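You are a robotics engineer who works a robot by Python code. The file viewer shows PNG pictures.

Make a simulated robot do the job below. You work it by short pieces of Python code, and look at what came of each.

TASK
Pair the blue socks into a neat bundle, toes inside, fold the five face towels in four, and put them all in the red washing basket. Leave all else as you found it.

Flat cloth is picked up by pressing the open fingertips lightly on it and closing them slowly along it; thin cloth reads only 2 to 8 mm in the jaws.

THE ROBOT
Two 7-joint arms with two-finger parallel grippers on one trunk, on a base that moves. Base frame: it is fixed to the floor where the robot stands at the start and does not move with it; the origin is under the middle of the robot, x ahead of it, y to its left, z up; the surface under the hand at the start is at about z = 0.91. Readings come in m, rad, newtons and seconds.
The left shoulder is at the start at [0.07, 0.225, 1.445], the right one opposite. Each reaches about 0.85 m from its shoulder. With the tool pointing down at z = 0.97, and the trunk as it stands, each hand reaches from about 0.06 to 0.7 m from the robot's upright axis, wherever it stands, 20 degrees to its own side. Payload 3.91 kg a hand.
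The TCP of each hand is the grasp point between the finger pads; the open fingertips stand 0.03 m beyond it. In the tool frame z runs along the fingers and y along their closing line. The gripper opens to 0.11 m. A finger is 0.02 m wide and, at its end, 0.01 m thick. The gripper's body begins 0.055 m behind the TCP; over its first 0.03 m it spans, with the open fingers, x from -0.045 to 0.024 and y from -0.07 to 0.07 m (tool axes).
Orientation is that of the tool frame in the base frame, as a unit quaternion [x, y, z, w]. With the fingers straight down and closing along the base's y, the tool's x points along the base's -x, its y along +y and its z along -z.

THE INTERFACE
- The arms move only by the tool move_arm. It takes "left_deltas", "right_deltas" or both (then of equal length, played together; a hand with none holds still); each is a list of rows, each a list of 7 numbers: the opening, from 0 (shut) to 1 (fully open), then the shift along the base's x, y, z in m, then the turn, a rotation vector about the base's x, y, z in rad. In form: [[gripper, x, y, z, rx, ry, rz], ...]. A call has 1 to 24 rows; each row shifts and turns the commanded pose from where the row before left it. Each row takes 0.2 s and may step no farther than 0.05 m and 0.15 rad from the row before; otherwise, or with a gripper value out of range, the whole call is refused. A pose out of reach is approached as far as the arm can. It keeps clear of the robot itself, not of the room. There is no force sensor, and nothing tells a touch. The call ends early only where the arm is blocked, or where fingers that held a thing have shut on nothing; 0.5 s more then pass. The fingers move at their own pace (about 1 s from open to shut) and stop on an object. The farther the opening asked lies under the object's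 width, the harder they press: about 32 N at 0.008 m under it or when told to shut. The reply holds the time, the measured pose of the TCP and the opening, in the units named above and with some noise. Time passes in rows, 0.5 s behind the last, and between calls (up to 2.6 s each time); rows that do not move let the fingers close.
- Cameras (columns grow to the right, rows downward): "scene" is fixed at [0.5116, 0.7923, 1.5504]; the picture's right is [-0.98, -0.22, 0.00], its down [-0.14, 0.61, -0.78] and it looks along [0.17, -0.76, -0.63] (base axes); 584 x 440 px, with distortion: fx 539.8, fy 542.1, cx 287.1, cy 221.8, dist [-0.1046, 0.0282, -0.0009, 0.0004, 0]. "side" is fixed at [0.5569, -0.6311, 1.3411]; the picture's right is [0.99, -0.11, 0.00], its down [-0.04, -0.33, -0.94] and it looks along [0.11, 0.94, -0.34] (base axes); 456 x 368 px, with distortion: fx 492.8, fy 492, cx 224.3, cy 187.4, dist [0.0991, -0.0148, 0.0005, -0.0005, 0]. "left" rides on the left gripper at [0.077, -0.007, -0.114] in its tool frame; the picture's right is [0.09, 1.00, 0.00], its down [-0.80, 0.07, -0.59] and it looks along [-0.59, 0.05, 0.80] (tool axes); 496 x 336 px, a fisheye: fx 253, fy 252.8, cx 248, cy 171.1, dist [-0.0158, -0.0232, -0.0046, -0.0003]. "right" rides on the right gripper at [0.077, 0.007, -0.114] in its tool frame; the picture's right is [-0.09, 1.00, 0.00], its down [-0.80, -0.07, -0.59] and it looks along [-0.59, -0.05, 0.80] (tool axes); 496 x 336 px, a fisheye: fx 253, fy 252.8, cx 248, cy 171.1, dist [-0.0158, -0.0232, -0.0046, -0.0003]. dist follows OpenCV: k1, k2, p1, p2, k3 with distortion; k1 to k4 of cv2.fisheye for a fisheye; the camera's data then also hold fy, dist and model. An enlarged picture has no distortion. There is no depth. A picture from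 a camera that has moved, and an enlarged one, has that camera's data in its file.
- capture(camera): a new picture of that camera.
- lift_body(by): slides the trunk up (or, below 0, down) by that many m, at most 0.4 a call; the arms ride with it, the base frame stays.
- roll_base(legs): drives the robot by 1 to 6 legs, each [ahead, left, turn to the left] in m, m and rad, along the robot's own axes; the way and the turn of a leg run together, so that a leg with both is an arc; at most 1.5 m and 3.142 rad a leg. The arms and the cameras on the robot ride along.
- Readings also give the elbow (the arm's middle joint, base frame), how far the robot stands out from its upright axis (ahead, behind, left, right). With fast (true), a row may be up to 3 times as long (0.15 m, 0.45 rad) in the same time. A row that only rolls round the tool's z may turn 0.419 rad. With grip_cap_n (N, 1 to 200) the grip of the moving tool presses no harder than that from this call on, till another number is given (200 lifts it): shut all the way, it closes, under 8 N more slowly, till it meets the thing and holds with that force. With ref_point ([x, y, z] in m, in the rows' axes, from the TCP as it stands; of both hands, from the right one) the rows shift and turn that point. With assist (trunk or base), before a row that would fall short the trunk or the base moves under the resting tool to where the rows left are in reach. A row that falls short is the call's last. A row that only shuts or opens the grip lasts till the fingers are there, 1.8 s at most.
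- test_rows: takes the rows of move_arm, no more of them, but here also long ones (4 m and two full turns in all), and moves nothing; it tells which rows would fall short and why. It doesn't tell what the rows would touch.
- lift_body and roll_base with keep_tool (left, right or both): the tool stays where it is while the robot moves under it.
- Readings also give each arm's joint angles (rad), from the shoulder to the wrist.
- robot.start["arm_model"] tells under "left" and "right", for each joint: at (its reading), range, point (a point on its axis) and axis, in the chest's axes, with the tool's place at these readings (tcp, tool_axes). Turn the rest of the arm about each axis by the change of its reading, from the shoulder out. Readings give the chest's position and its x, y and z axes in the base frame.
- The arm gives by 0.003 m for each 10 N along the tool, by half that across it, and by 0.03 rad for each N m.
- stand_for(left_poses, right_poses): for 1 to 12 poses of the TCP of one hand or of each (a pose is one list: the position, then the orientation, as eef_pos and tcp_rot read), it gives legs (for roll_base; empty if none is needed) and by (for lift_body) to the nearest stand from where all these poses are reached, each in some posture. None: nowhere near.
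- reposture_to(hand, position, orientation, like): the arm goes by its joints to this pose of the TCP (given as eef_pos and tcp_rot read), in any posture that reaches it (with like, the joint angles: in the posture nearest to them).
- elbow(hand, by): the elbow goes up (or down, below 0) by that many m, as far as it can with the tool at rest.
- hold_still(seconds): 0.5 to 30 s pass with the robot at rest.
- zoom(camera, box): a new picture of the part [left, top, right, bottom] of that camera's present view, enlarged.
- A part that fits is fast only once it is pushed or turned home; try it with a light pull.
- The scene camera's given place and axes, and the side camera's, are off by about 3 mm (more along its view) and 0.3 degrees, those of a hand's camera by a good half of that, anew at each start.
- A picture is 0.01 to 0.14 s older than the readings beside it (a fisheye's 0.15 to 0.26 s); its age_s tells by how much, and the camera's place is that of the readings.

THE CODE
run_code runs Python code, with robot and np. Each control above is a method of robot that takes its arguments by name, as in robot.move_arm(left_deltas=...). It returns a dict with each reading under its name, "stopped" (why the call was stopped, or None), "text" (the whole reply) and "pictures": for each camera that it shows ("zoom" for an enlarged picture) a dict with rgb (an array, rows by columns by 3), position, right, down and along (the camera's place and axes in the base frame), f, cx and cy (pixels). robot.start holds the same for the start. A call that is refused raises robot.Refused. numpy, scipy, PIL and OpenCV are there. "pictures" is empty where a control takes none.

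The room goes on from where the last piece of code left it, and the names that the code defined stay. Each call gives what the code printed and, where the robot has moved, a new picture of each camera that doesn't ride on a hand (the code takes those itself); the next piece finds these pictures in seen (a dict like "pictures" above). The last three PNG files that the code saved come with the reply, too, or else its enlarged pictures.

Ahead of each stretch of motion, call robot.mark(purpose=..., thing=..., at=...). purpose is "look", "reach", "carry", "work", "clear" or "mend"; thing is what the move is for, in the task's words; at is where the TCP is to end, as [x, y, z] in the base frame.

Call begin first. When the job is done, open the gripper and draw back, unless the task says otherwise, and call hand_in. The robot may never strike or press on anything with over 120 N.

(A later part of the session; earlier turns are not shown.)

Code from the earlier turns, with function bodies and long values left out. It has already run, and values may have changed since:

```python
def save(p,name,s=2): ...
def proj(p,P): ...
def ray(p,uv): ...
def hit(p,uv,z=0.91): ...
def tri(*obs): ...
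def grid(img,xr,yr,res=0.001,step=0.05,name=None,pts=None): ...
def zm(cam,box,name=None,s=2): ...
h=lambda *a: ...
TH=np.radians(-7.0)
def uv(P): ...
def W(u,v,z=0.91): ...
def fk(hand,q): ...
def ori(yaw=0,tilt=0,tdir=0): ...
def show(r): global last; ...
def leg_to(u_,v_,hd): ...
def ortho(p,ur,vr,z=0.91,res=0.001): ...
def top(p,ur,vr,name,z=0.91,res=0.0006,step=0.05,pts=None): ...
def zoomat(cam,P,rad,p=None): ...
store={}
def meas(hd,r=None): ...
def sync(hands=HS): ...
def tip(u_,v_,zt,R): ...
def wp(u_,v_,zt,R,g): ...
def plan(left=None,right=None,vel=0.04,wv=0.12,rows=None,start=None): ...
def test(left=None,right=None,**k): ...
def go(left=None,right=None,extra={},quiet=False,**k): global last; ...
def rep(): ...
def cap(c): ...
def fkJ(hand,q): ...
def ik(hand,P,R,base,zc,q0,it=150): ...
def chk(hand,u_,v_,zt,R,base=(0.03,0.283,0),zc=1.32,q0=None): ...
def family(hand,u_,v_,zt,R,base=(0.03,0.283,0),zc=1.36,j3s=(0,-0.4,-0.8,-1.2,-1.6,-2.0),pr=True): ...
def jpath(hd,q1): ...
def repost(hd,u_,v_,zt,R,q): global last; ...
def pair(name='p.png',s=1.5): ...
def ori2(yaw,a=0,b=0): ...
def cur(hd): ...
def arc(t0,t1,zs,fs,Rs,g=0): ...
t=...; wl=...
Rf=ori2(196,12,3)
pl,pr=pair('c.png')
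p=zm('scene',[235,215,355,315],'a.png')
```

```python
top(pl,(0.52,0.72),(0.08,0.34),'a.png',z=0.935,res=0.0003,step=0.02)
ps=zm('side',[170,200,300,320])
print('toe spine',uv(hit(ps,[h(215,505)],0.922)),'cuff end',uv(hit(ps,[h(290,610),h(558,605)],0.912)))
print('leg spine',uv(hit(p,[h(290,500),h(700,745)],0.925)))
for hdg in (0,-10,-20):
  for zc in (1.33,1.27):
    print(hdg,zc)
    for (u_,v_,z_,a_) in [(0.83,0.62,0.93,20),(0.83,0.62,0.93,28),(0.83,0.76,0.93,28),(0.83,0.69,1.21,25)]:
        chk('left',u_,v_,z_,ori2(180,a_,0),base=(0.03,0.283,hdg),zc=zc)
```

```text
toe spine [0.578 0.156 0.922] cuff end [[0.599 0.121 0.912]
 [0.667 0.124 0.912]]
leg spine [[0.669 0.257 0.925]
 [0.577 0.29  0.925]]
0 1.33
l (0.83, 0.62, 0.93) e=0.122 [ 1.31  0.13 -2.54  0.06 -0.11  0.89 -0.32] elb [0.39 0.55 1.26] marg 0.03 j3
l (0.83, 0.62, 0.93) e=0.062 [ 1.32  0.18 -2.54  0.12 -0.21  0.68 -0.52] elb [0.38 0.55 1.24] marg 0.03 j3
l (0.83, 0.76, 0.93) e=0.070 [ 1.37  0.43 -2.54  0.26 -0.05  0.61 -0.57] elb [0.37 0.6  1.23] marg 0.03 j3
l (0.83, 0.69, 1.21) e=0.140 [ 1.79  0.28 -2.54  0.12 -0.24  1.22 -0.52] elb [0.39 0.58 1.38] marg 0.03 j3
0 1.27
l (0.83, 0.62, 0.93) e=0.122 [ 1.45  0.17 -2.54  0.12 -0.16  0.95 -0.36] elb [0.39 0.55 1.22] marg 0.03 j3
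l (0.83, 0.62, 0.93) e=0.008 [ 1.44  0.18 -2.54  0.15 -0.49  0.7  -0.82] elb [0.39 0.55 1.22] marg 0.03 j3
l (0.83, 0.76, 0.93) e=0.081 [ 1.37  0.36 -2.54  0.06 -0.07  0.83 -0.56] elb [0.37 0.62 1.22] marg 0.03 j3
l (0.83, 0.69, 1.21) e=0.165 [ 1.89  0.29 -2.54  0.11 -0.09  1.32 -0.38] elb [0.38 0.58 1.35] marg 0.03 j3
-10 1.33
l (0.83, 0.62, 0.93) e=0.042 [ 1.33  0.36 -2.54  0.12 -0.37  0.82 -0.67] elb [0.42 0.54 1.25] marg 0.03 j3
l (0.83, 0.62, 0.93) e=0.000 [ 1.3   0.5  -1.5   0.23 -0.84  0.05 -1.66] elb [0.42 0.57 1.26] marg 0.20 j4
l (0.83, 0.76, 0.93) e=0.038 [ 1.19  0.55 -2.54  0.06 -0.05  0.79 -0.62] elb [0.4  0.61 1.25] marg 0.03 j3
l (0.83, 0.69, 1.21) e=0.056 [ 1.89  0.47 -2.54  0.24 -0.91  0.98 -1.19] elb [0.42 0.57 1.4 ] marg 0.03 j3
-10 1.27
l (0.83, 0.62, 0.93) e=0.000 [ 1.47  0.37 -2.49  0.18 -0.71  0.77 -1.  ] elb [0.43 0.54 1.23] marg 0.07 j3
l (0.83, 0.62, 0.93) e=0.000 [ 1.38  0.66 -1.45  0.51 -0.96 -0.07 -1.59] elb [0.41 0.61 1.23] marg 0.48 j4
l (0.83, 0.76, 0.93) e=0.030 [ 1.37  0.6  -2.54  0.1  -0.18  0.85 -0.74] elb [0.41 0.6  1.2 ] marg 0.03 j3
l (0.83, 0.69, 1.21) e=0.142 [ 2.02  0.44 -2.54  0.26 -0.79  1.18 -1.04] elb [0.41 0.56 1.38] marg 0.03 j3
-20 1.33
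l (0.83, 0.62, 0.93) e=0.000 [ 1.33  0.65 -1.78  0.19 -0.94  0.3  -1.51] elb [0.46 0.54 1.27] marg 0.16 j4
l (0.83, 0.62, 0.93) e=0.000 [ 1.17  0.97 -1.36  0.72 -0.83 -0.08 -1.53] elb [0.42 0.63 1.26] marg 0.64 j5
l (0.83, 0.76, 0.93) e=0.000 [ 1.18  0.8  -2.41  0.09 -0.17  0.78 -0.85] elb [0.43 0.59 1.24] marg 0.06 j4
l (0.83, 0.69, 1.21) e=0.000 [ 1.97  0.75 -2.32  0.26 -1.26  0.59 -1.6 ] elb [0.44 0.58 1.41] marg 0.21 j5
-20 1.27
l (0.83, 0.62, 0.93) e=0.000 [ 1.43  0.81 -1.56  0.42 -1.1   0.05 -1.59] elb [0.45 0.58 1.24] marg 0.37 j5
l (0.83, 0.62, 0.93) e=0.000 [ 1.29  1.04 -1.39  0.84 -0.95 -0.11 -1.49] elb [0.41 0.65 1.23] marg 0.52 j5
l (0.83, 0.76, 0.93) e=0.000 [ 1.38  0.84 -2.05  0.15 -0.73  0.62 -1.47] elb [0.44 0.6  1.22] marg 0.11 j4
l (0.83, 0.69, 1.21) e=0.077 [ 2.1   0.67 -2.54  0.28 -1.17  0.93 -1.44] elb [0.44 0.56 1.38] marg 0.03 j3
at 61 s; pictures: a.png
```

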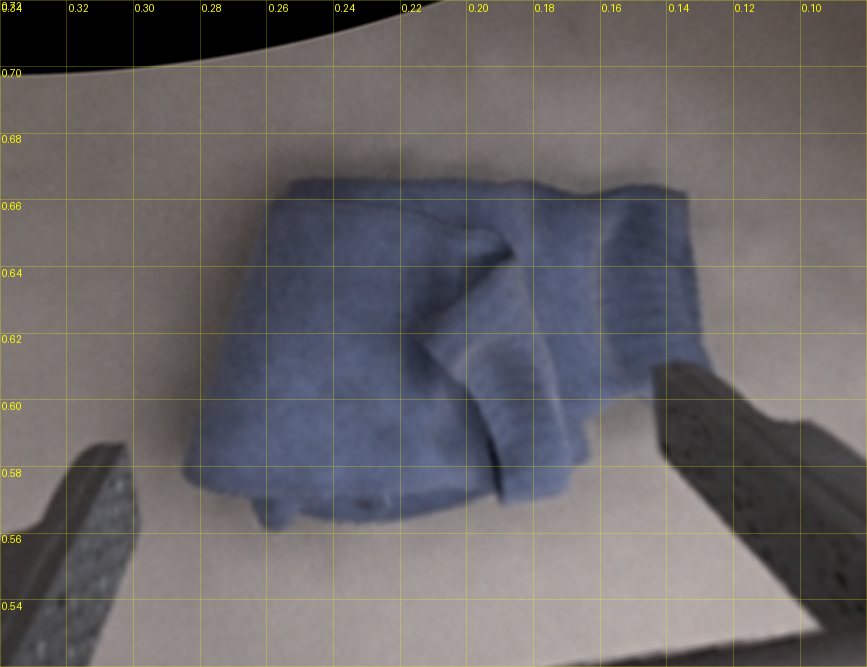

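```python
def chk2(hand,u_,v_,zt,R,base,zc):
    best=None
    for q0 in ([1.5,0.6,-1.9,1.6,-1.2,-0.1,-0.5],[1.2,0.9,-1.3,0.9,-0.9,-0.1,-1.3],[1.5,0.6,-1.9,1.6,-1.2,-0.1,1.3]):
        r=ik(hand,tip(u_,v_,zt,R),R,base,zc,q0,it=80)
        if best is None or r[0]<best[0]-1e-3: best=r
        if best[0]<1e-3: break
    e,q,el,m=best
    print(hand[0],(u_,v_,zt),'e=%.3f'%e,np.round(q,2),'elb',np.round(el,2),'marg %.2f j%d'%(m.min(),m.argmin()+1))
for base,zc in (((0.045,0.30,-22),1.33),((0.045,0.30,-22),1.28),((0.045,0.30,-27),1.31)):
    print(base,zc)
    for (u_,v_,z_,a_,b_) in [(0.82,0.55,1.07,18,0),(0.825,0.67,0.96,20,0),(0.81,0.82,1.06,22,-15),(0.82,0.72,0.96,22,0),(0.80,0.6,1.21,20,0),(0.73,0.17,0.915,15,5),(0.52,0.2,0.91,15,0)]:
        chk2('left',u_,v_,z_,ori2(180,a_,b_),base,zc)
    chk2('left',0.42,0.37,0.92,ori(270),base,zc); chk2('left',0.42,0.37,0.92,ori(270,25,0),base,zc);chk2('left',0.46,0.37,1.2,ori(270),base,zc);chk2('left',0.62,0.37,1.05,ori(270),base,zc)
    chk2('right',0.42,0.12,0.92,ori(90,25,0),base,zc);chk2('right',0.46,0.12,1.2,ori(90),base,zc);chk2('right',0.60,0.12,1.05,ori(90,10,0),base,zc);chk2('right',0.5,0.3,0.91,ori(180),base,zc)
```

```text
(0.045, 0.3, -22) 1.33
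l (0.82, 0.55, 1.07) e=0.000 [ 1.7   0.96 -1.76  0.93 -1.26 -0.   -1.21] elb [0.45 0.63 1.35] marg 0.20 j5
l (0.825, 0.67, 0.96) e=0.000 [ 1.36  1.01 -1.59  0.62 -1.01  0.09 -1.53] elb [0.44 0.64 1.29] marg 0.45 j5
l (0.81, 0.82, 1.06) e=0.000 [ 1.56  1.12 -1.6   0.5  -1.12 -0.14 -1.78] elb [0.43 0.67 1.33] marg 0.34 j5
l (0.82, 0.72, 0.96) e=0.000 [ 1.33  1.05 -1.6   0.56 -0.96  0.16 -1.61] elb [0.44 0.65 1.29] marg 0.50 j5
l (0.8, 0.6, 1.21) e=0.001 [ 2.17  1.   -2.06  0.95 -1.44  0.14 -1.27] elb [0.42 0.65 1.42] marg 0.03 j5
l (0.73, 0.17, 0.915) e=0.000 [ 1.34  0.21 -1.59  0.71 -1.11 -0.23 -0.75] elb [0.48 0.41 1.26] marg 0.35 j5
l (0.52, 0.2, 0.91) e=0.000 [ 1.5   0.38 -1.94  1.69 -1.22 -0.36  0.12] elb [0.49 0.46 1.31] marg 0.25 j5
l (0.42, 0.37, 0.92) e=0.000 [ 1.42  1.01 -1.88  2.21 -1.26 -0.32  1.55] elb [0.44 0.64 1.3 ] marg 0.20 j5
l (0.42, 0.37, 0.92) e=0.000 [ 1.46  0.76 -2.14  2.37 -1.37 -0.9   2.06] elb [0.48 0.57 1.3 ] marg 0.10 j5
l (0.46, 0.37, 1.2) e=0.000 [ 2.64  0.91 -2.18  2.25 -1.44  0.65  1.57] elb [0.37 0.65 1.5 ] marg 0.03 j5
l (0.62, 0.37, 1.05) e=0.000 [ 1.95  0.84 -2.07  1.65 -1.34  0.24  1.15] elb [0.46 0.6  1.4 ] marg 0.13 j5
r (0.42, 0.12, 0.92) e=0.000 [ 1.22  0.54 -1.7   2.   -1.12 -0.77  0.9 ] elb [ 0.2  -0.16  1.24] marg 0.35 j5
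r (0.46, 0.12, 1.2) e=0.000 [ 2.36  0.16 -2.03  1.66 -1.2   0.75  1.07] elb [ 0.21 -0.05  1.54] marg 0.27 j5
r (0.6, 0.12, 1.05) e=0.000 [ 1.79 -0.01 -1.93  1.12 -1.21  0.24  0.79] elb [ 0.31 -0.03  1.39] marg 0.26 j5
r (0.5, 0.3, 0.91) e=0.017 [ 1.36 -0.37 -1.8   0.87 -1.34 -0.05 -0.66] elb [0.32 0.08 1.27] marg 0.03 j2
(0.045, 0.3, -22) 1.28
l (0.82, 0.55, 1.07) e=0.000 [ 1.85  0.93 -1.86  0.91 -1.33  0.06 -1.2 ] elb [0.45 0.62 1.33] marg 0.13 j5
l (0.825, 0.67, 0.96) e=0.000 [ 1.49  1.05 -1.63  0.69 -1.11  0.06 -1.52] elb [0.44 0.65 1.27] marg 0.36 j5
l (0.81, 0.82, 1.06) e=0.000 [ 1.7   1.11 -1.62  0.46 -1.22 -0.19 -1.83] elb [0.43 0.66 1.3 ] marg 0.24 j5
l (0.82, 0.72, 0.96) e=0.000 [ 1.47  1.11 -1.62  0.63 -1.07  0.11 -1.62] elb [0.43 0.66 1.26] marg 0.40 j5
l (0.8, 0.6, 1.21) e=0.002 [ 2.33  0.87 -2.3   0.86 -1.44  0.33 -1.29] elb [0.42 0.63 1.41] marg 0.03 j5
l (0.73, 0.17, 0.915) e=0.000 [ 1.47  0.25 -1.69  0.83 -1.18 -0.14 -0.62] elb [0.49 0.42 1.25] marg 0.29 j5
l (0.52, 0.2, 0.91) e=0.000 [ 1.7   0.37 -2.01  1.79 -1.22 -0.22  0.22] elb [0.49 0.46 1.31] marg 0.25 j5
l (0.42, 0.37, 0.92) e=0.000 [ 1.67  1.02 -1.96  2.31 -1.31 -0.16  1.64] elb [0.45 0.64 1.29] marg 0.16 j5
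l (0.42, 0.37, 0.92) e=0.010 [ 1.78  0.65 -2.26  2.48 -1.36 -0.69  2.24] elb [0.48 0.55 1.32] marg 0.03 j4
l (0.46, 0.37, 1.2) e=0.000 [ 2.83  0.82 -2.27  2.18 -1.44  0.82  1.5 ] elb [0.34 0.64 1.48] marg 0.03 j5
l (0.62, 0.37, 1.05) e=0.000 [ 2.12  0.81 -2.15  1.66 -1.38  0.35  1.15] elb [0.45 0.6  1.39] marg 0.09 j5
r (0.42, 0.12, 0.92) e=0.000 [ 1.52  0.49 -1.85  2.1  -1.15 -0.59  1.15] elb [ 0.23 -0.15  1.26] marg 0.31 j5
r (0.46, 0.12, 1.2) e=0.000 [ 2.48  0.13 -2.06  1.59 -1.22  0.9   1.01] elb [ 0.19 -0.03  1.51] marg 0.25 j5
r (0.6, 0.12, 1.05) e=0.000 [ 1.93 -0.02 -1.98  1.14 -1.21  0.37  0.82] elb [ 0.3  -0.02  1.38] marg 0.26 j5
r (0.5, 0.3, 0.91) e=0.012 [ 1.58 -0.37 -1.9   1.03 -1.29  0.18 -0.51] elb [0.32 0.08 1.28] marg 0.03 j2
(0.045, 0.3, -27) 1.31
l (0.82, 0.55, 1.07) e=0.000 [ 1.77  1.12 -1.77  1.02 -1.32 -0.03 -1.2 ] elb [0.46 0.63 1.34] marg 0.15 j5
l (0.825, 0.67, 0.96) e=0.000 [ 1.37  1.2  -1.57  0.77 -1.04  0.06 -1.5 ] elb [0.44 0.65 1.29] marg 0.42 j5
l (0.81, 0.82, 1.06) e=0.000 [ 1.61  1.3  -1.56  0.59 -1.17 -0.2  -1.8 ] elb [0.43 0.67 1.32] marg 0.29 j5
l (0.82, 0.72, 0.96) e=0.000 [ 1.33  1.25 -1.56  0.7  -0.99  0.13 -1.59] elb [0.43 0.67 1.29] marg 0.48 j5
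l (0.8, 0.6, 1.21) e=0.006 [ 2.42  1.09 -2.32  1.01 -1.44  0.19 -1.27] elb [0.42 0.65 1.42] marg 0.03 j5
l (0.73, 0.17, 0.915) e=0.000 [ 1.4   0.41 -1.65  0.94 -1.14 -0.21 -0.61] elb [0.5  0.43 1.26] marg 0.33 j5
l (0.52, 0.2, 0.91) e=0.000 [ 1.59  0.49 -1.98  1.81 -1.23 -0.33  0.21] elb [0.51 0.46 1.31] marg 0.24 j5
l (0.42, 0.37, 0.92) e=0.000 [ 1.44  1.17 -1.85  2.32 -1.31 -0.3   1.59] elb [0.45 0.64 1.29] marg 0.16 j5
l (0.42, 0.37, 0.92) e=0.000 [ 1.6   0.79 -2.25  2.47 -1.4  -0.86  2.22] elb [0.5  0.54 1.31] marg 0.04 j4
l (0.46, 0.37, 1.2) e=0.000 [ 2.92  0.95 -2.4   2.29 -1.44  0.74  1.56] elb [0.36 0.65 1.49] marg 0.03 j5
l (0.62, 0.37, 1.05) e=0.000 [ 2.04  0.99 -2.1   1.73 -1.41  0.23  1.16] elb [0.46 0.61 1.38] marg 0.06 j5
r (0.42, 0.12, 0.92) e=0.000 [ 1.35  0.42 -1.77  1.98 -1.13 -0.67  0.95] elb [ 0.2  -0.15  1.24] marg 0.34 j5
r (0.46, 0.12, 1.2) e=0.000 [ 2.4   0.04 -2.03  1.55 -1.19  0.84  1.01] elb [ 0.19 -0.02  1.53] marg 0.28 j5
r (0.6, 0.12, 1.05) e=0.000 [ 1.83 -0.17 -1.94  0.98 -1.22  0.33  0.73] elb [ 0.29 -0.    1.38] marg 0.23 j2
r (0.5, 0.3, 0.91) e=0.082 [ 1.37 -0.37 -1.75  0.8  -1.39 -0.06 -0.73] elb [0.3  0.06 1.25] marg 0.03 j2
at 61 s; pictures: none, as the robot has not moved
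```

```python
robot.mark(purpose='reach',thing='sock bundle, from a stand that also reaches the basket',at=W(0.625,0.218,0.945).tolist())
lg=leg_to(0.043,0.298,-20); print(lg)
r=show(robot.roll_base(legs=[lg],keep_tool='both')); print(r['text'][-160:])
print(uv(np.r_[r['robot x, y, heading'][:2],0]),np.degrees(r['robot x, y, heading'][2]-TH))
rep()
```

```text
[0.009908265439243355, 0.016815371251026487, -0.352238898038469]
t=64.2 stop=None base=[ 0.074  0.288 -0.468] zc=1.331
 l uvz=[0.6075, 0.2278, 1.0298] w=0.1098 q=[1.7, 0.43, -1.89, 1.46, -1.31, 0.0, -0.05] elb=[0.48, 0.49, 1.36]
 r uvz=[0.4698, 0.0395, 1.0708] w=0.0498 q=[1.91, 0.43, -2.0, 1.69, -1.25, 0.26, -1.03] elb=[0.25, -0.13, 1.42]
ds out: [0.63, 0.26, 0.41, 0.41]
chest position: [0.0826, 0.287, 1.3307]
chest axes: [[0.8921, -0.4518, -0.0048], [0.4518, 0.8921, 0.0], [0.0043, -0.0022, 1.0]]
[0.039 0.295 0.   ] -19.814424812122528
t=64.2 zc=1.331
 l tip=[0.6116, 0.2284, 1.0001] err_mm=[-0.4, 0.4, 0.1] dR=0.002 w=0.1098 q=[1.7, 0.43, -1.89, 1.46, -1.31, 0.0, -0.05] elb=[0.48, 0.49, 1.36]
 r tip=[0.4698, 0.0395, 1.0408] err_mm=[-0.2, -0.5, 0.8] dR=0.001 w=0.0498 q=[1.91, 0.43, -2.0, 1.69, -1.25, 0.26, -1.03] elb=[0.25, -0.13, 1.42]
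at 64 s; pictures: scene, side
```

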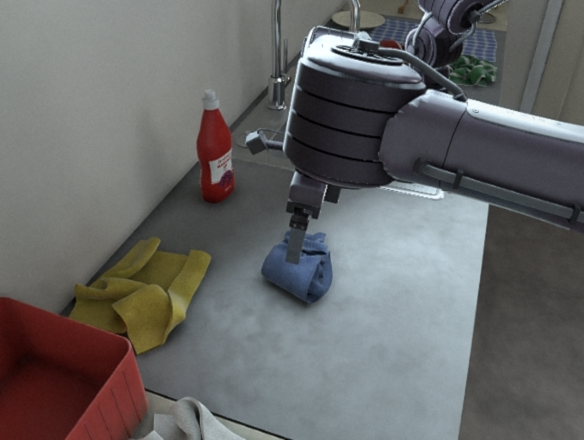

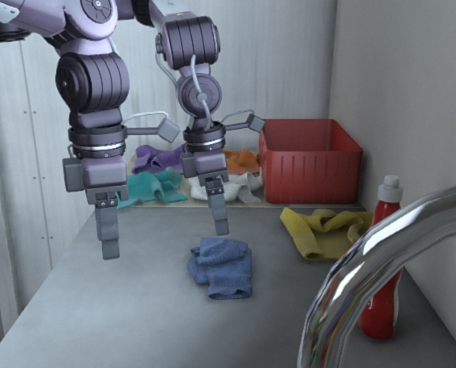

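```python
Rb_=ori2(177,10,0); c=np.array([0.626,0.222])
robot.mark(purpose='reach',thing='sock bundle',at=W(*c,0.946).tolist())
go(left=[wp(*c,0.965,Rb_,0.11),wp(*c,0.9165,Rb_,0.11),wp(*c,0.9165,Rb_,0.046),wp(*c,0.9165,Rb_,0.046)],rows=[2,3,6,1])
pl,pr=pair('c.png')
p=zm('side',[170,200,300,320],'b.png',1)
p=zm('scene',[235,215,355,315],'a.png')
```

```text
t=73.9 zc=1.331
 l tip=[0.6255, 0.2207, 0.9161] err_mm=[-0.5, -1.3, -0.4] dR=0.005 w=0.0444 q=[1.58, 0.36, -2.02, 1.34, -1.09, -0.06, -0.28] elb=[0.48, 0.47, 1.33]
 r tip=[0.47, 0.0395, 1.0408] err_mm=[-0.0, -0.5, 0.8] dR=0.001 w=0.0498 q=[1.91, 0.43, -2.0, 1.69, -1.25, 0.26, -1.03] elb=[0.25, -0.13, 1.42]
at 74 s; pictures: scene, side, c.png, b.png, a.png
```

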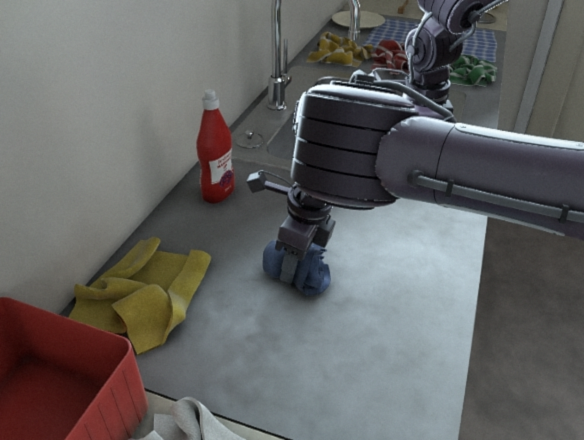

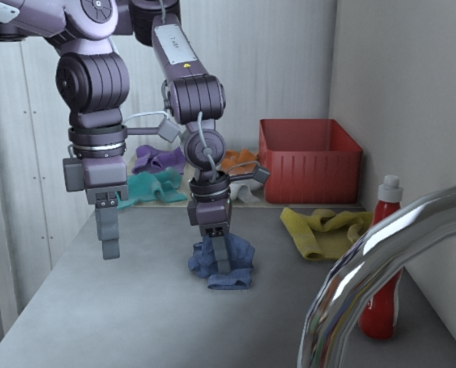

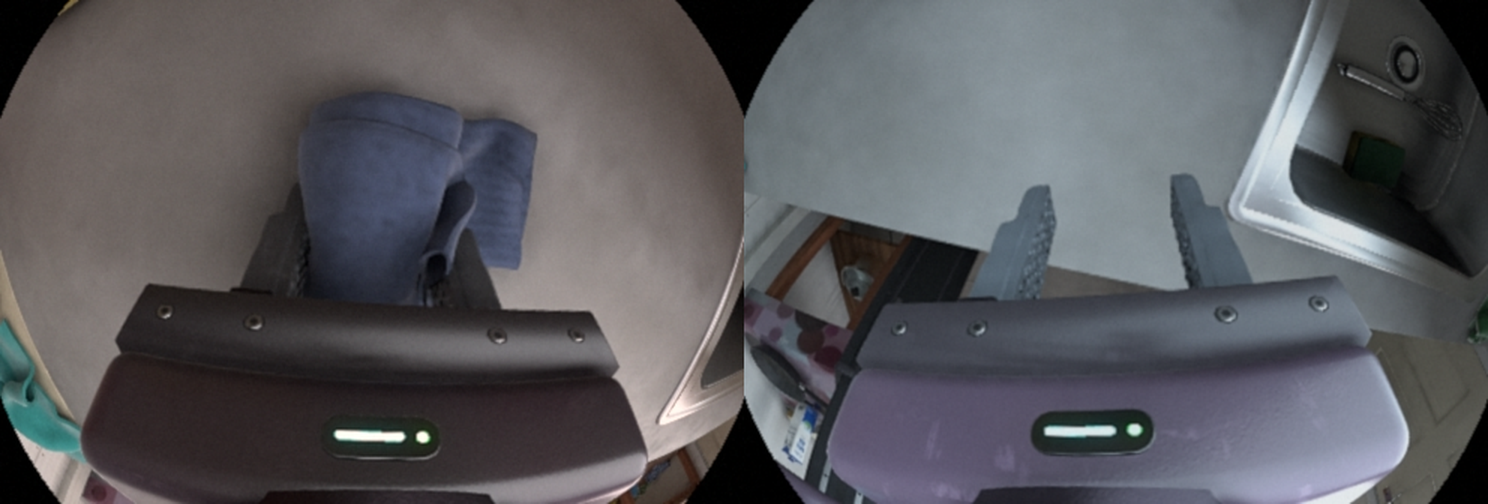

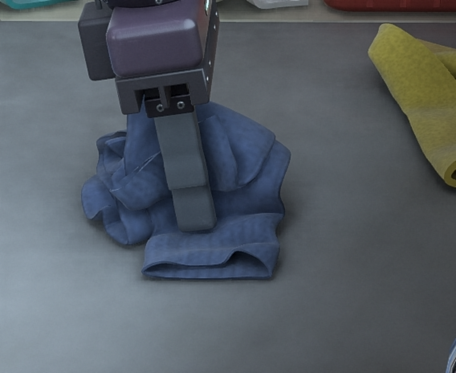

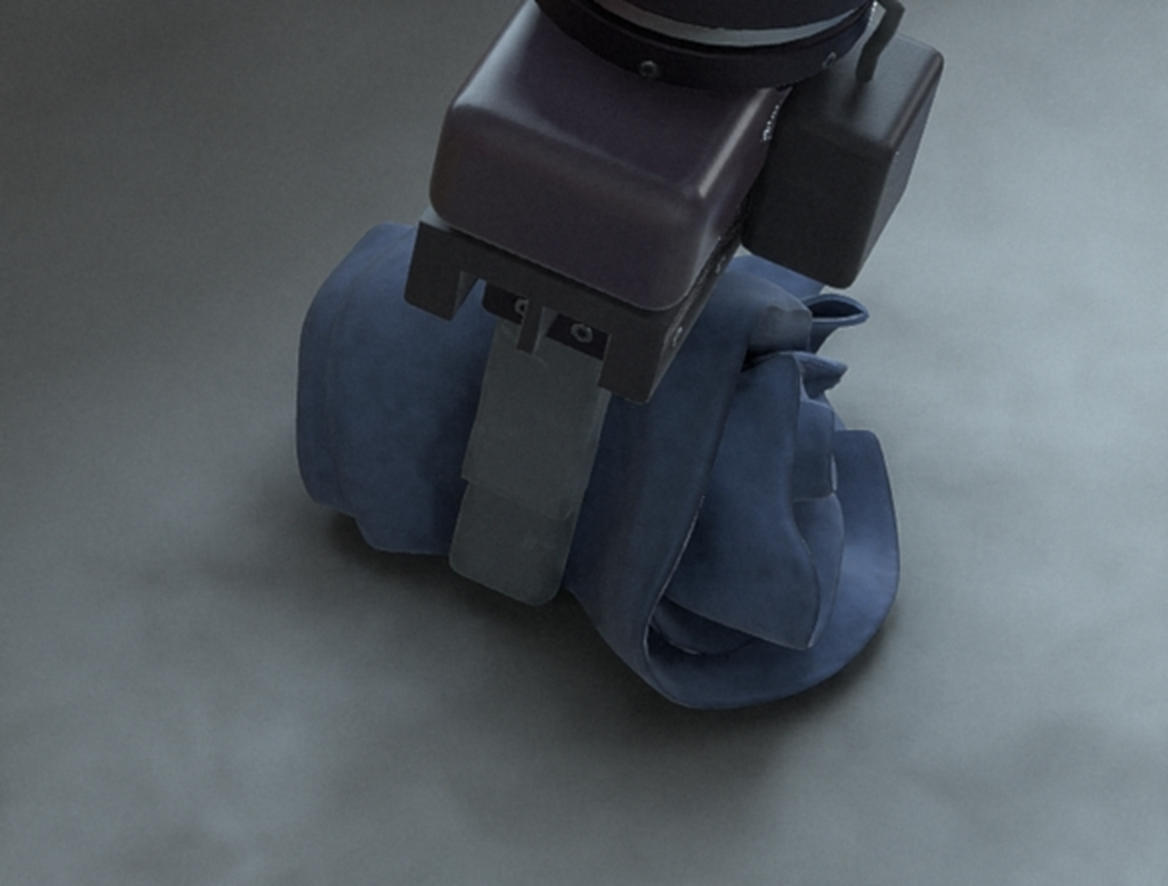

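```python
robot.mark(purpose='carry',thing='sock bundle, out of the folding area',at=W(0.725,0.15,0.955).tolist())
go(left=[wp(0.626,0.222,0.919,Rb_,0.038),wp(0.64,0.218,0.965,ori2(177,11,0),0.038),wp(0.725,0.205,0.972,ori2(180,14,2),0.038)],vel=0.02,rows=[2,None,None])
pl,pr=pair('c.png')
p=zm('side',[200,180,330,310],'b.png',2)
```

```text
t=76.6 zc=1.331
 l tip=[0.7243, 0.2027, 0.9707] err_mm=[-0.5, -2.2, -1.3] dR=0.007 w=0.0381 q=[1.63, 0.24, -2.0, 0.96, -1.1, 0.08, -0.46] elb=[0.48, 0.43, 1.34]
 r tip=[0.4703, 0.0389, 1.0405] err_mm=[0.3, -1.2, 0.5] dR=0.002 w=0.0498 q=[1.91, 0.43, -2.0, 1.69, -1.25, 0.26, -1.02] elb=[0.25, -0.13, 1.42]
at 77 s; pictures: scene, side, c.png, b.png
```

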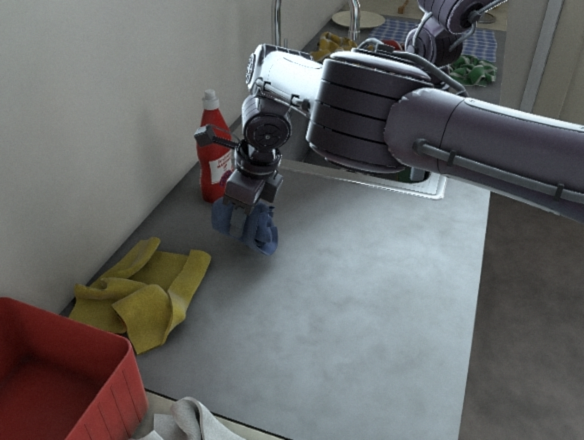

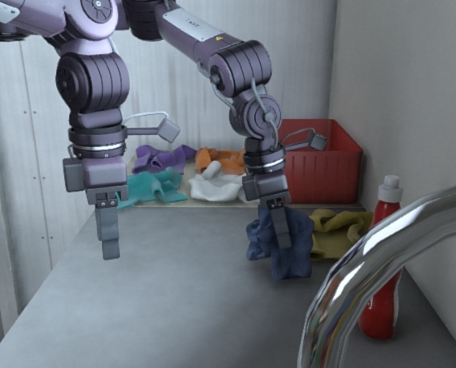

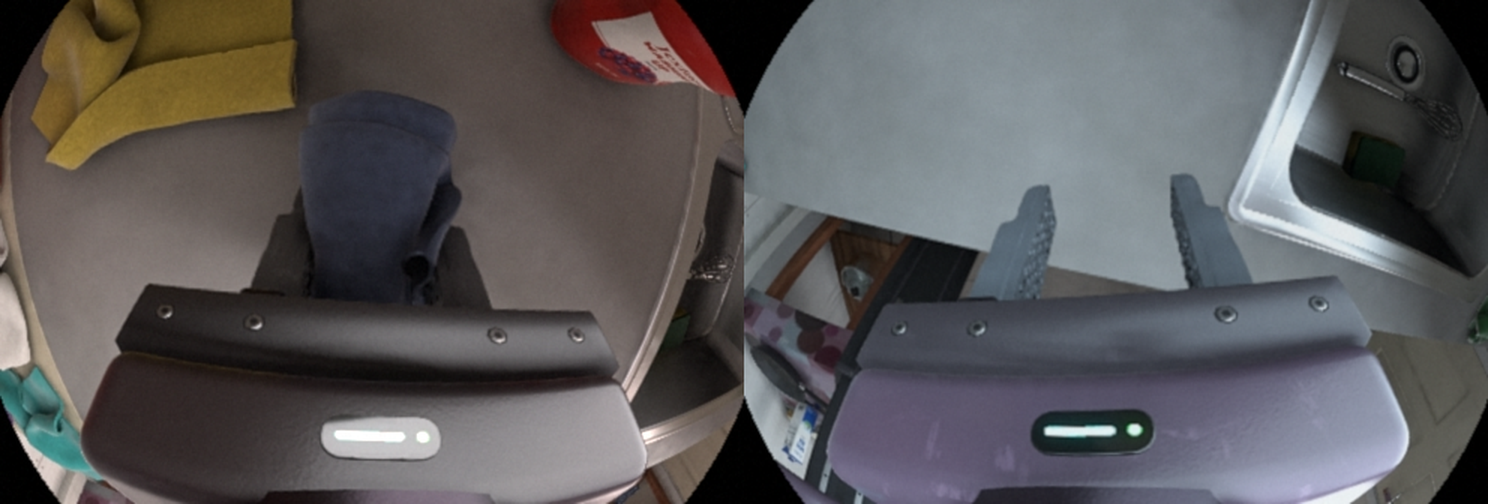

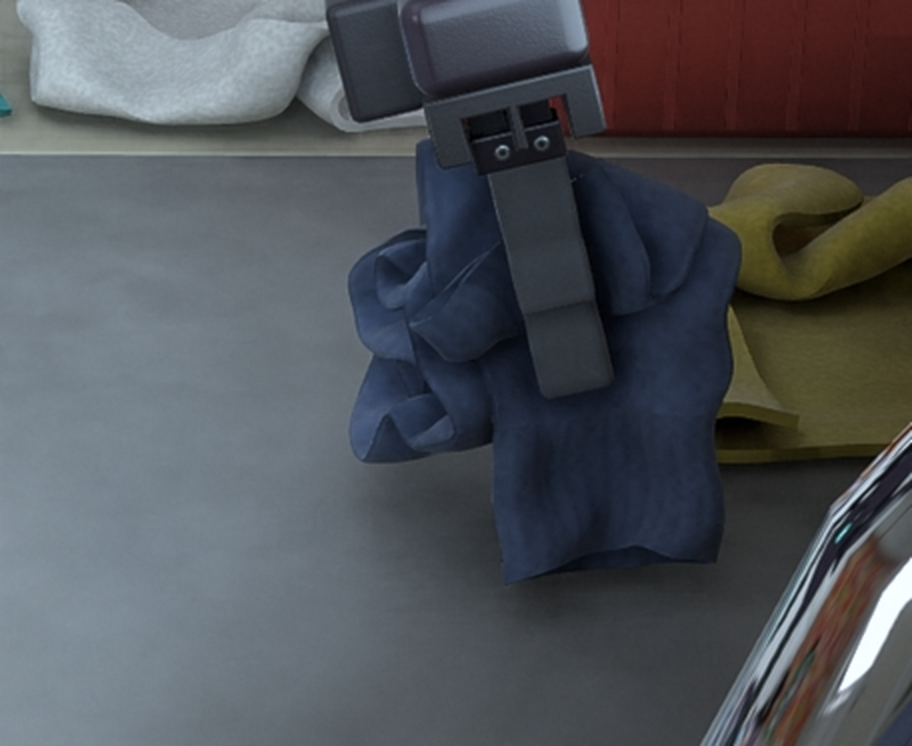

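```python
Rb2=ori2(180,14,4)
go(left=[wp(0.727,0.193,0.955,Rb2,0.038),wp(0.728,0.165,0.940,Rb2,0.038),wp(0.728,0.148,0.923,Rb2,0.038)],vel=0.012)
robot.mark(purpose='clear',thing='sock bundle',at=W(0.70,0.16,1.05).tolist())
go(left=[wp(0.728,0.148,0.926,Rb2,0.085),wp(0.722,0.150,0.96,Rb2,0.095),wp(0.70,0.17,1.03,Rb2,0.095)],rows=[3,2,3])
pl,pr=pair('c.png')
p=zm('side',[215,215,335,335],'b.png',2)
p=zm('scene',[200,180,310,280],'a.png')
```

```text
t=80.9 zc=1.331
 l tip=[0.7267, 0.1465, 0.9235] err_mm=[-1.3, -1.4, 0.5] dR=0.002 w=0.0381 q=[1.48, -0.0, -2.05, 0.59, -1.02, 0.16, -0.51] elb=[0.46, 0.37, 1.3]
 r tip=[0.4699, 0.0392, 1.0407] err_mm=[-0.1, -0.8, 0.7] dR=0.002 w=0.0498 q=[1.91, 0.43, -2.0, 1.69, -1.25, 0.26, -1.02] elb=[0.25, -0.13, 1.42]
t=83.3 zc=1.330
 l tip=[0.699, 0.1696, 1.0297] err_mm=[-0.9, -0.3, -0.3] dR=0.005 w=0.0951 q=[1.73, 0.24, -1.94, 1.08, -1.19, 0.09, -0.36] elb=[0.48, 0.44, 1.37]
 r tip=[0.4703, 0.039, 1.0406] err_mm=[0.4, -1.1, 0.6] dR=0.002 w=0.0498 q=[1.91, 0.43, -2.0, 1.69, -1.25, 0.27, -1.03] elb=[0.25, -0.13, 1.42]
at 83 s; pictures: scene, side, c.png, b.png, a.png
```

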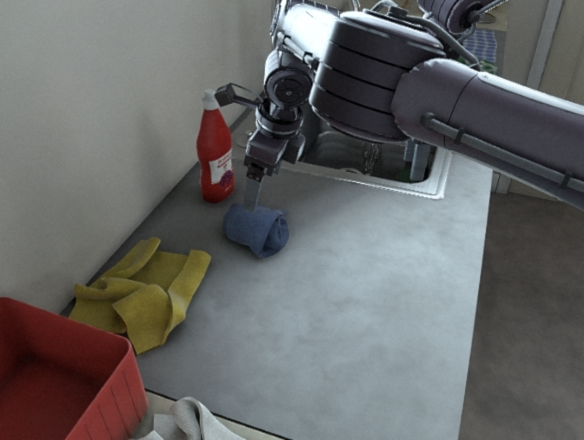

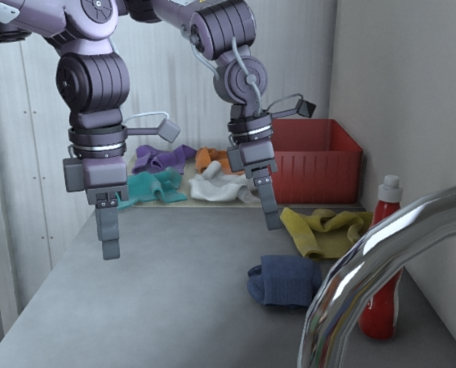

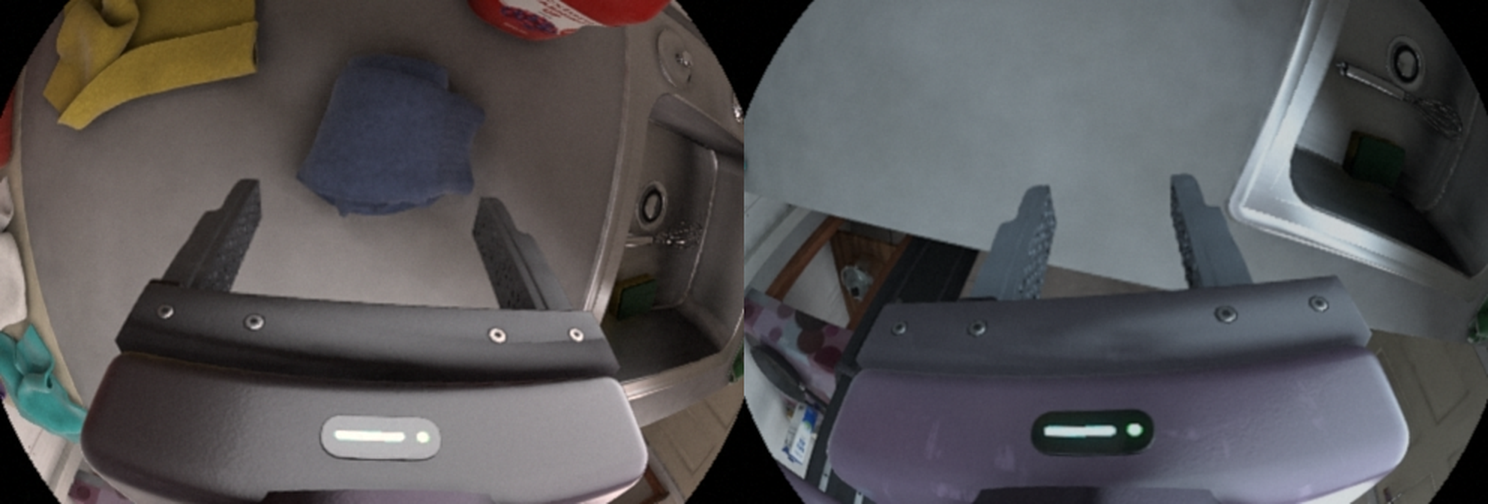

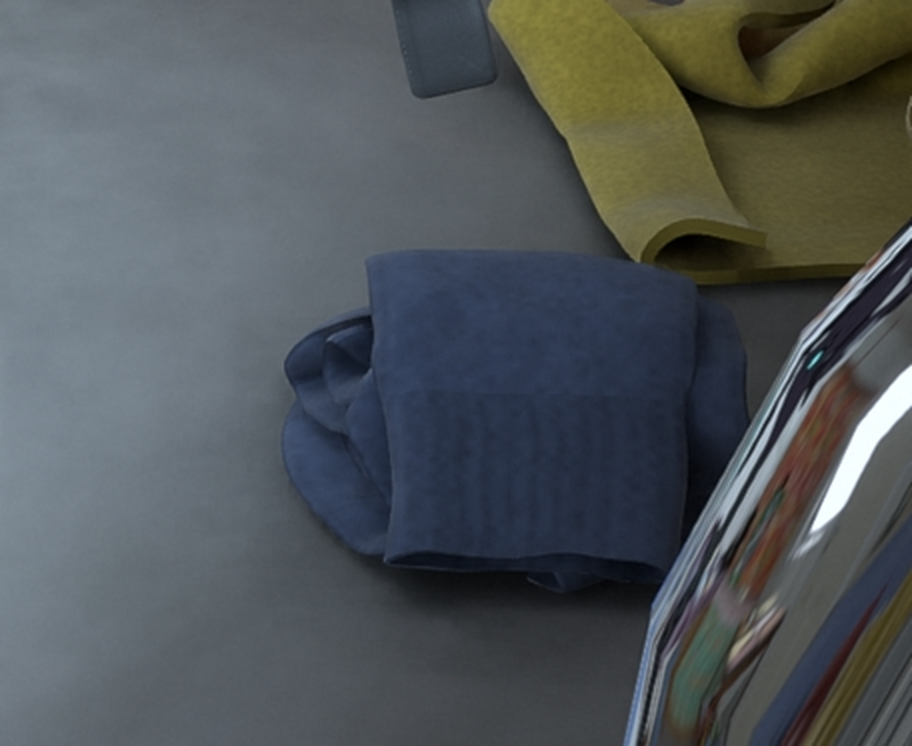

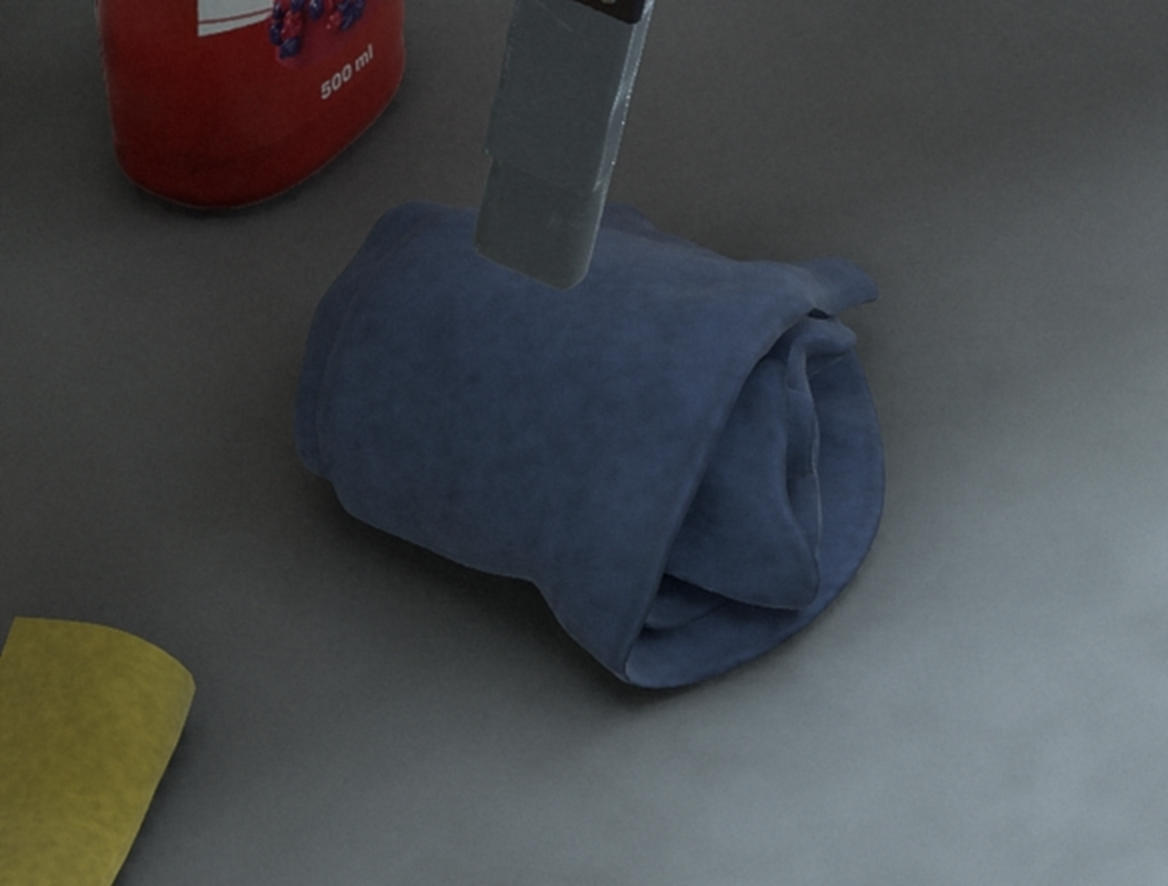

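```python
zl=zm('left',[10,0,190,110],'a.png')
zs=zm('scene',[55,225,225,365],'b.png')
zd=zm('side',[270,190,380,275],'c.png')
```

```text
at 83 s; pictures: a.png, b.png, c.png
```

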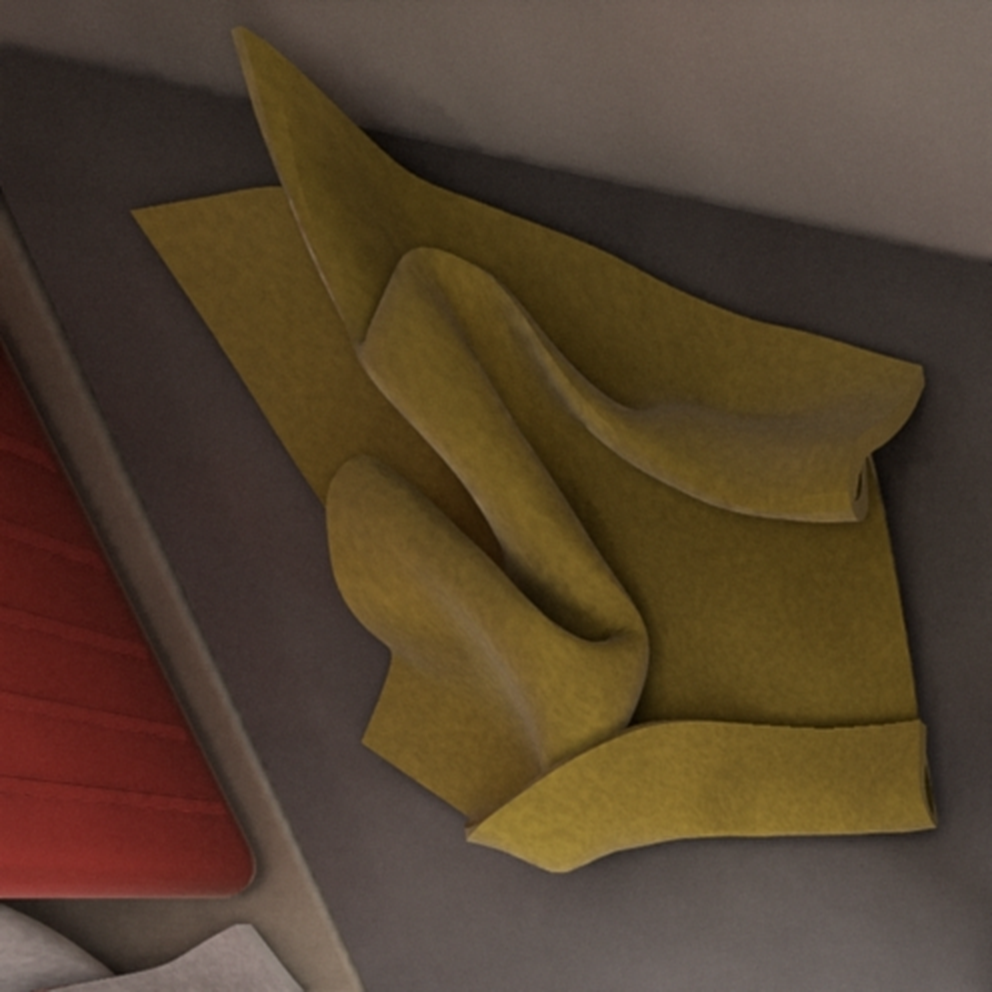

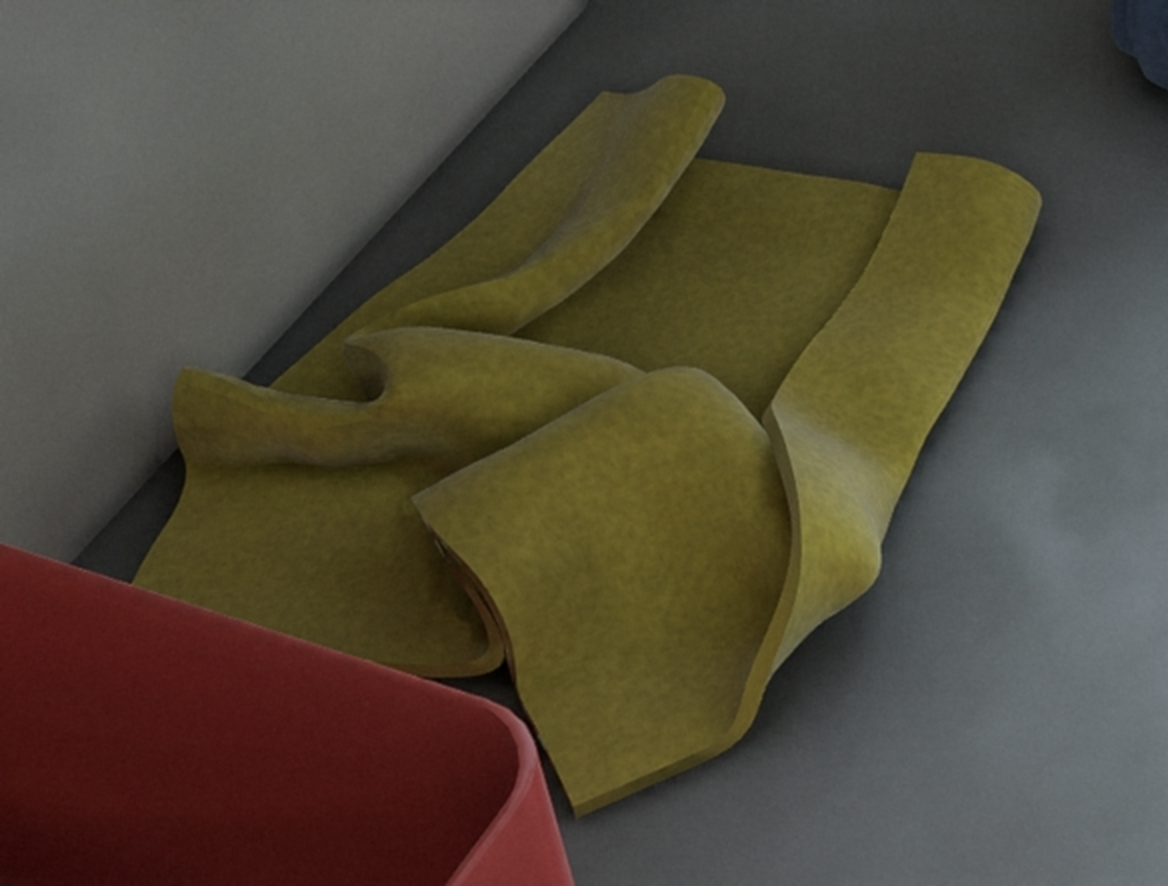

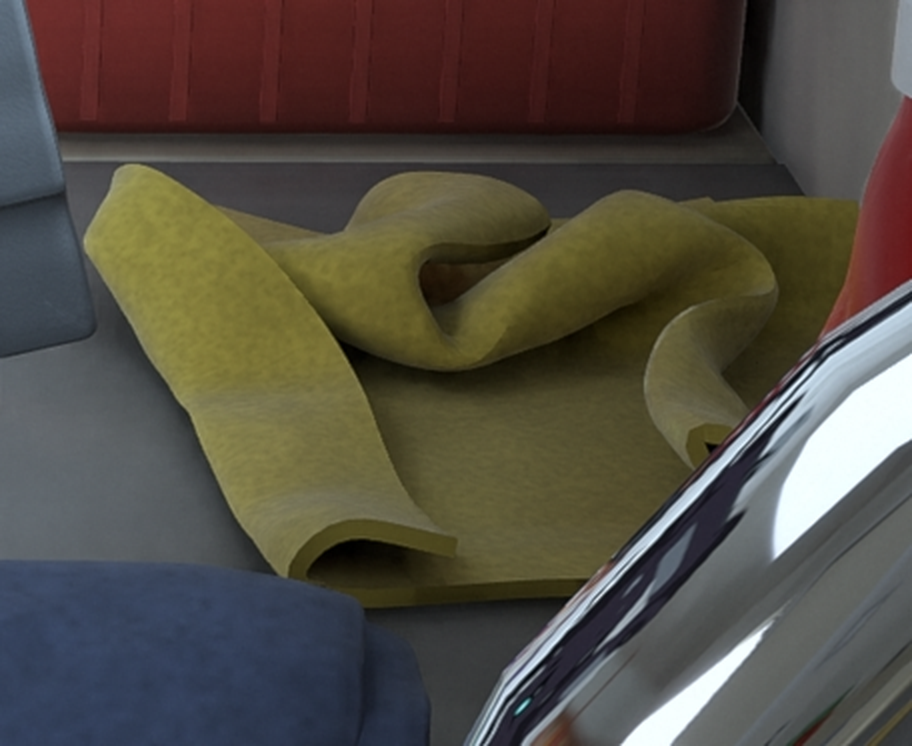

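```python
BASE=(0.039,0.295,-19.8)
store['yel']=(zl,zs,zd)
print('Y1',[np.round(x,3) for x in (uv(tri((zl,h(363,742)),(zs,h(577,806)))[0]),)], 'Y2',uv(tri((zl,h(921,719)),(zs,h(917,153)),(zd,h(456,540)))[0]),'Y3',uv(tri((zl,h(920,366)),(zs,h(604,92)))[0]))
Rt=ori(122)
wl=[wp(0.56,0.36,1.04,ori(155,5,0),0.06),wp(0.375,0.487,1.0,Rt,0.034)]
t=test(left=wl+[wp(0.365,0.49,0.912,Rt,0.034)])
if 'every row' in t['text']:
    robot.mark(purpose='reach',thing='teal towel, corner',at=W(0.365,0.49,0.942).tolist())
    go(left=wl)
    pl=cap('left'); save(pl,'b.png'); top(pl,(0.28,0.48),(0.42,0.66),'a.png',z=0.914,res=0.0003,step=0.02)
```

```text
Y1 [array([0.778, 0.467, 0.911])] Y2 [0.803 0.248 0.926] Y3 [0.91  0.242 0.91 ]
N 14 left hand would fall short: row 11 (row 11: joint 4, 5 at its end (1 is at the shoulder); short by 0.022 m and 0.07 rad; another posture of the arm reaches the last pose; with assist the robot looks for a place from which the rows are in reach)
at 83 s; pictures: scene, side
```

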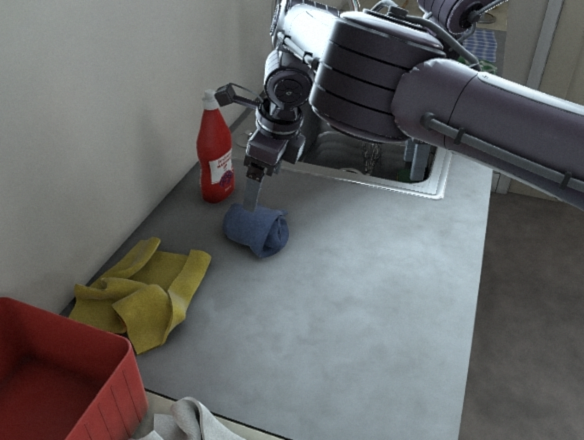

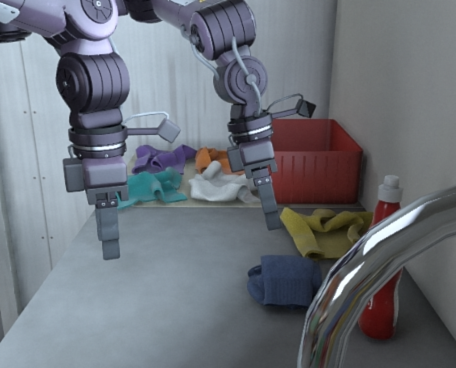

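```python
wl=[wp(0.56,0.36,1.03,ori(155,5,0),0.06),wp(0.385,0.485,0.955,Rt,0.034)]
t=test(left=wl+[wp(0.365,0.49,0.912,Rt,0.034)])
if 'every row' in t['text']:
    robot.mark(purpose='reach',thing='teal towel, corner',at=W(0.365,0.49,0.942).tolist())
    go(left=wl)
    pl=cap('left'); save(pl,'b.png'); top(pl,(0.28,0.48),(0.42,0.66),'a.png',z=0.914,res=0.0003,step=0.02)
```

```text
N 13 every row is in reach
t=86.3 zc=1.330
 l tip=[0.3822, 0.4859, 0.955] err_mm=[-2.7, 0.9, 0.0] dR=0.006 w=0.0342 q=[1.84, 1.52, -2.24, 2.46, -1.3, -0.3, -1.34] elb=[0.32, 0.75, 1.33]
 r tip=[0.4702, 0.0402, 1.0408] err_mm=[0.3, 0.2, 0.8] dR=0.002 w=0.0498 q=[1.9, 0.43, -2.0, 1.68, -1.25, 0.27, -1.03] elb=[0.25, -0.13, 1.41]
at 86 s; pictures: scene, side, b.png, a.png
```

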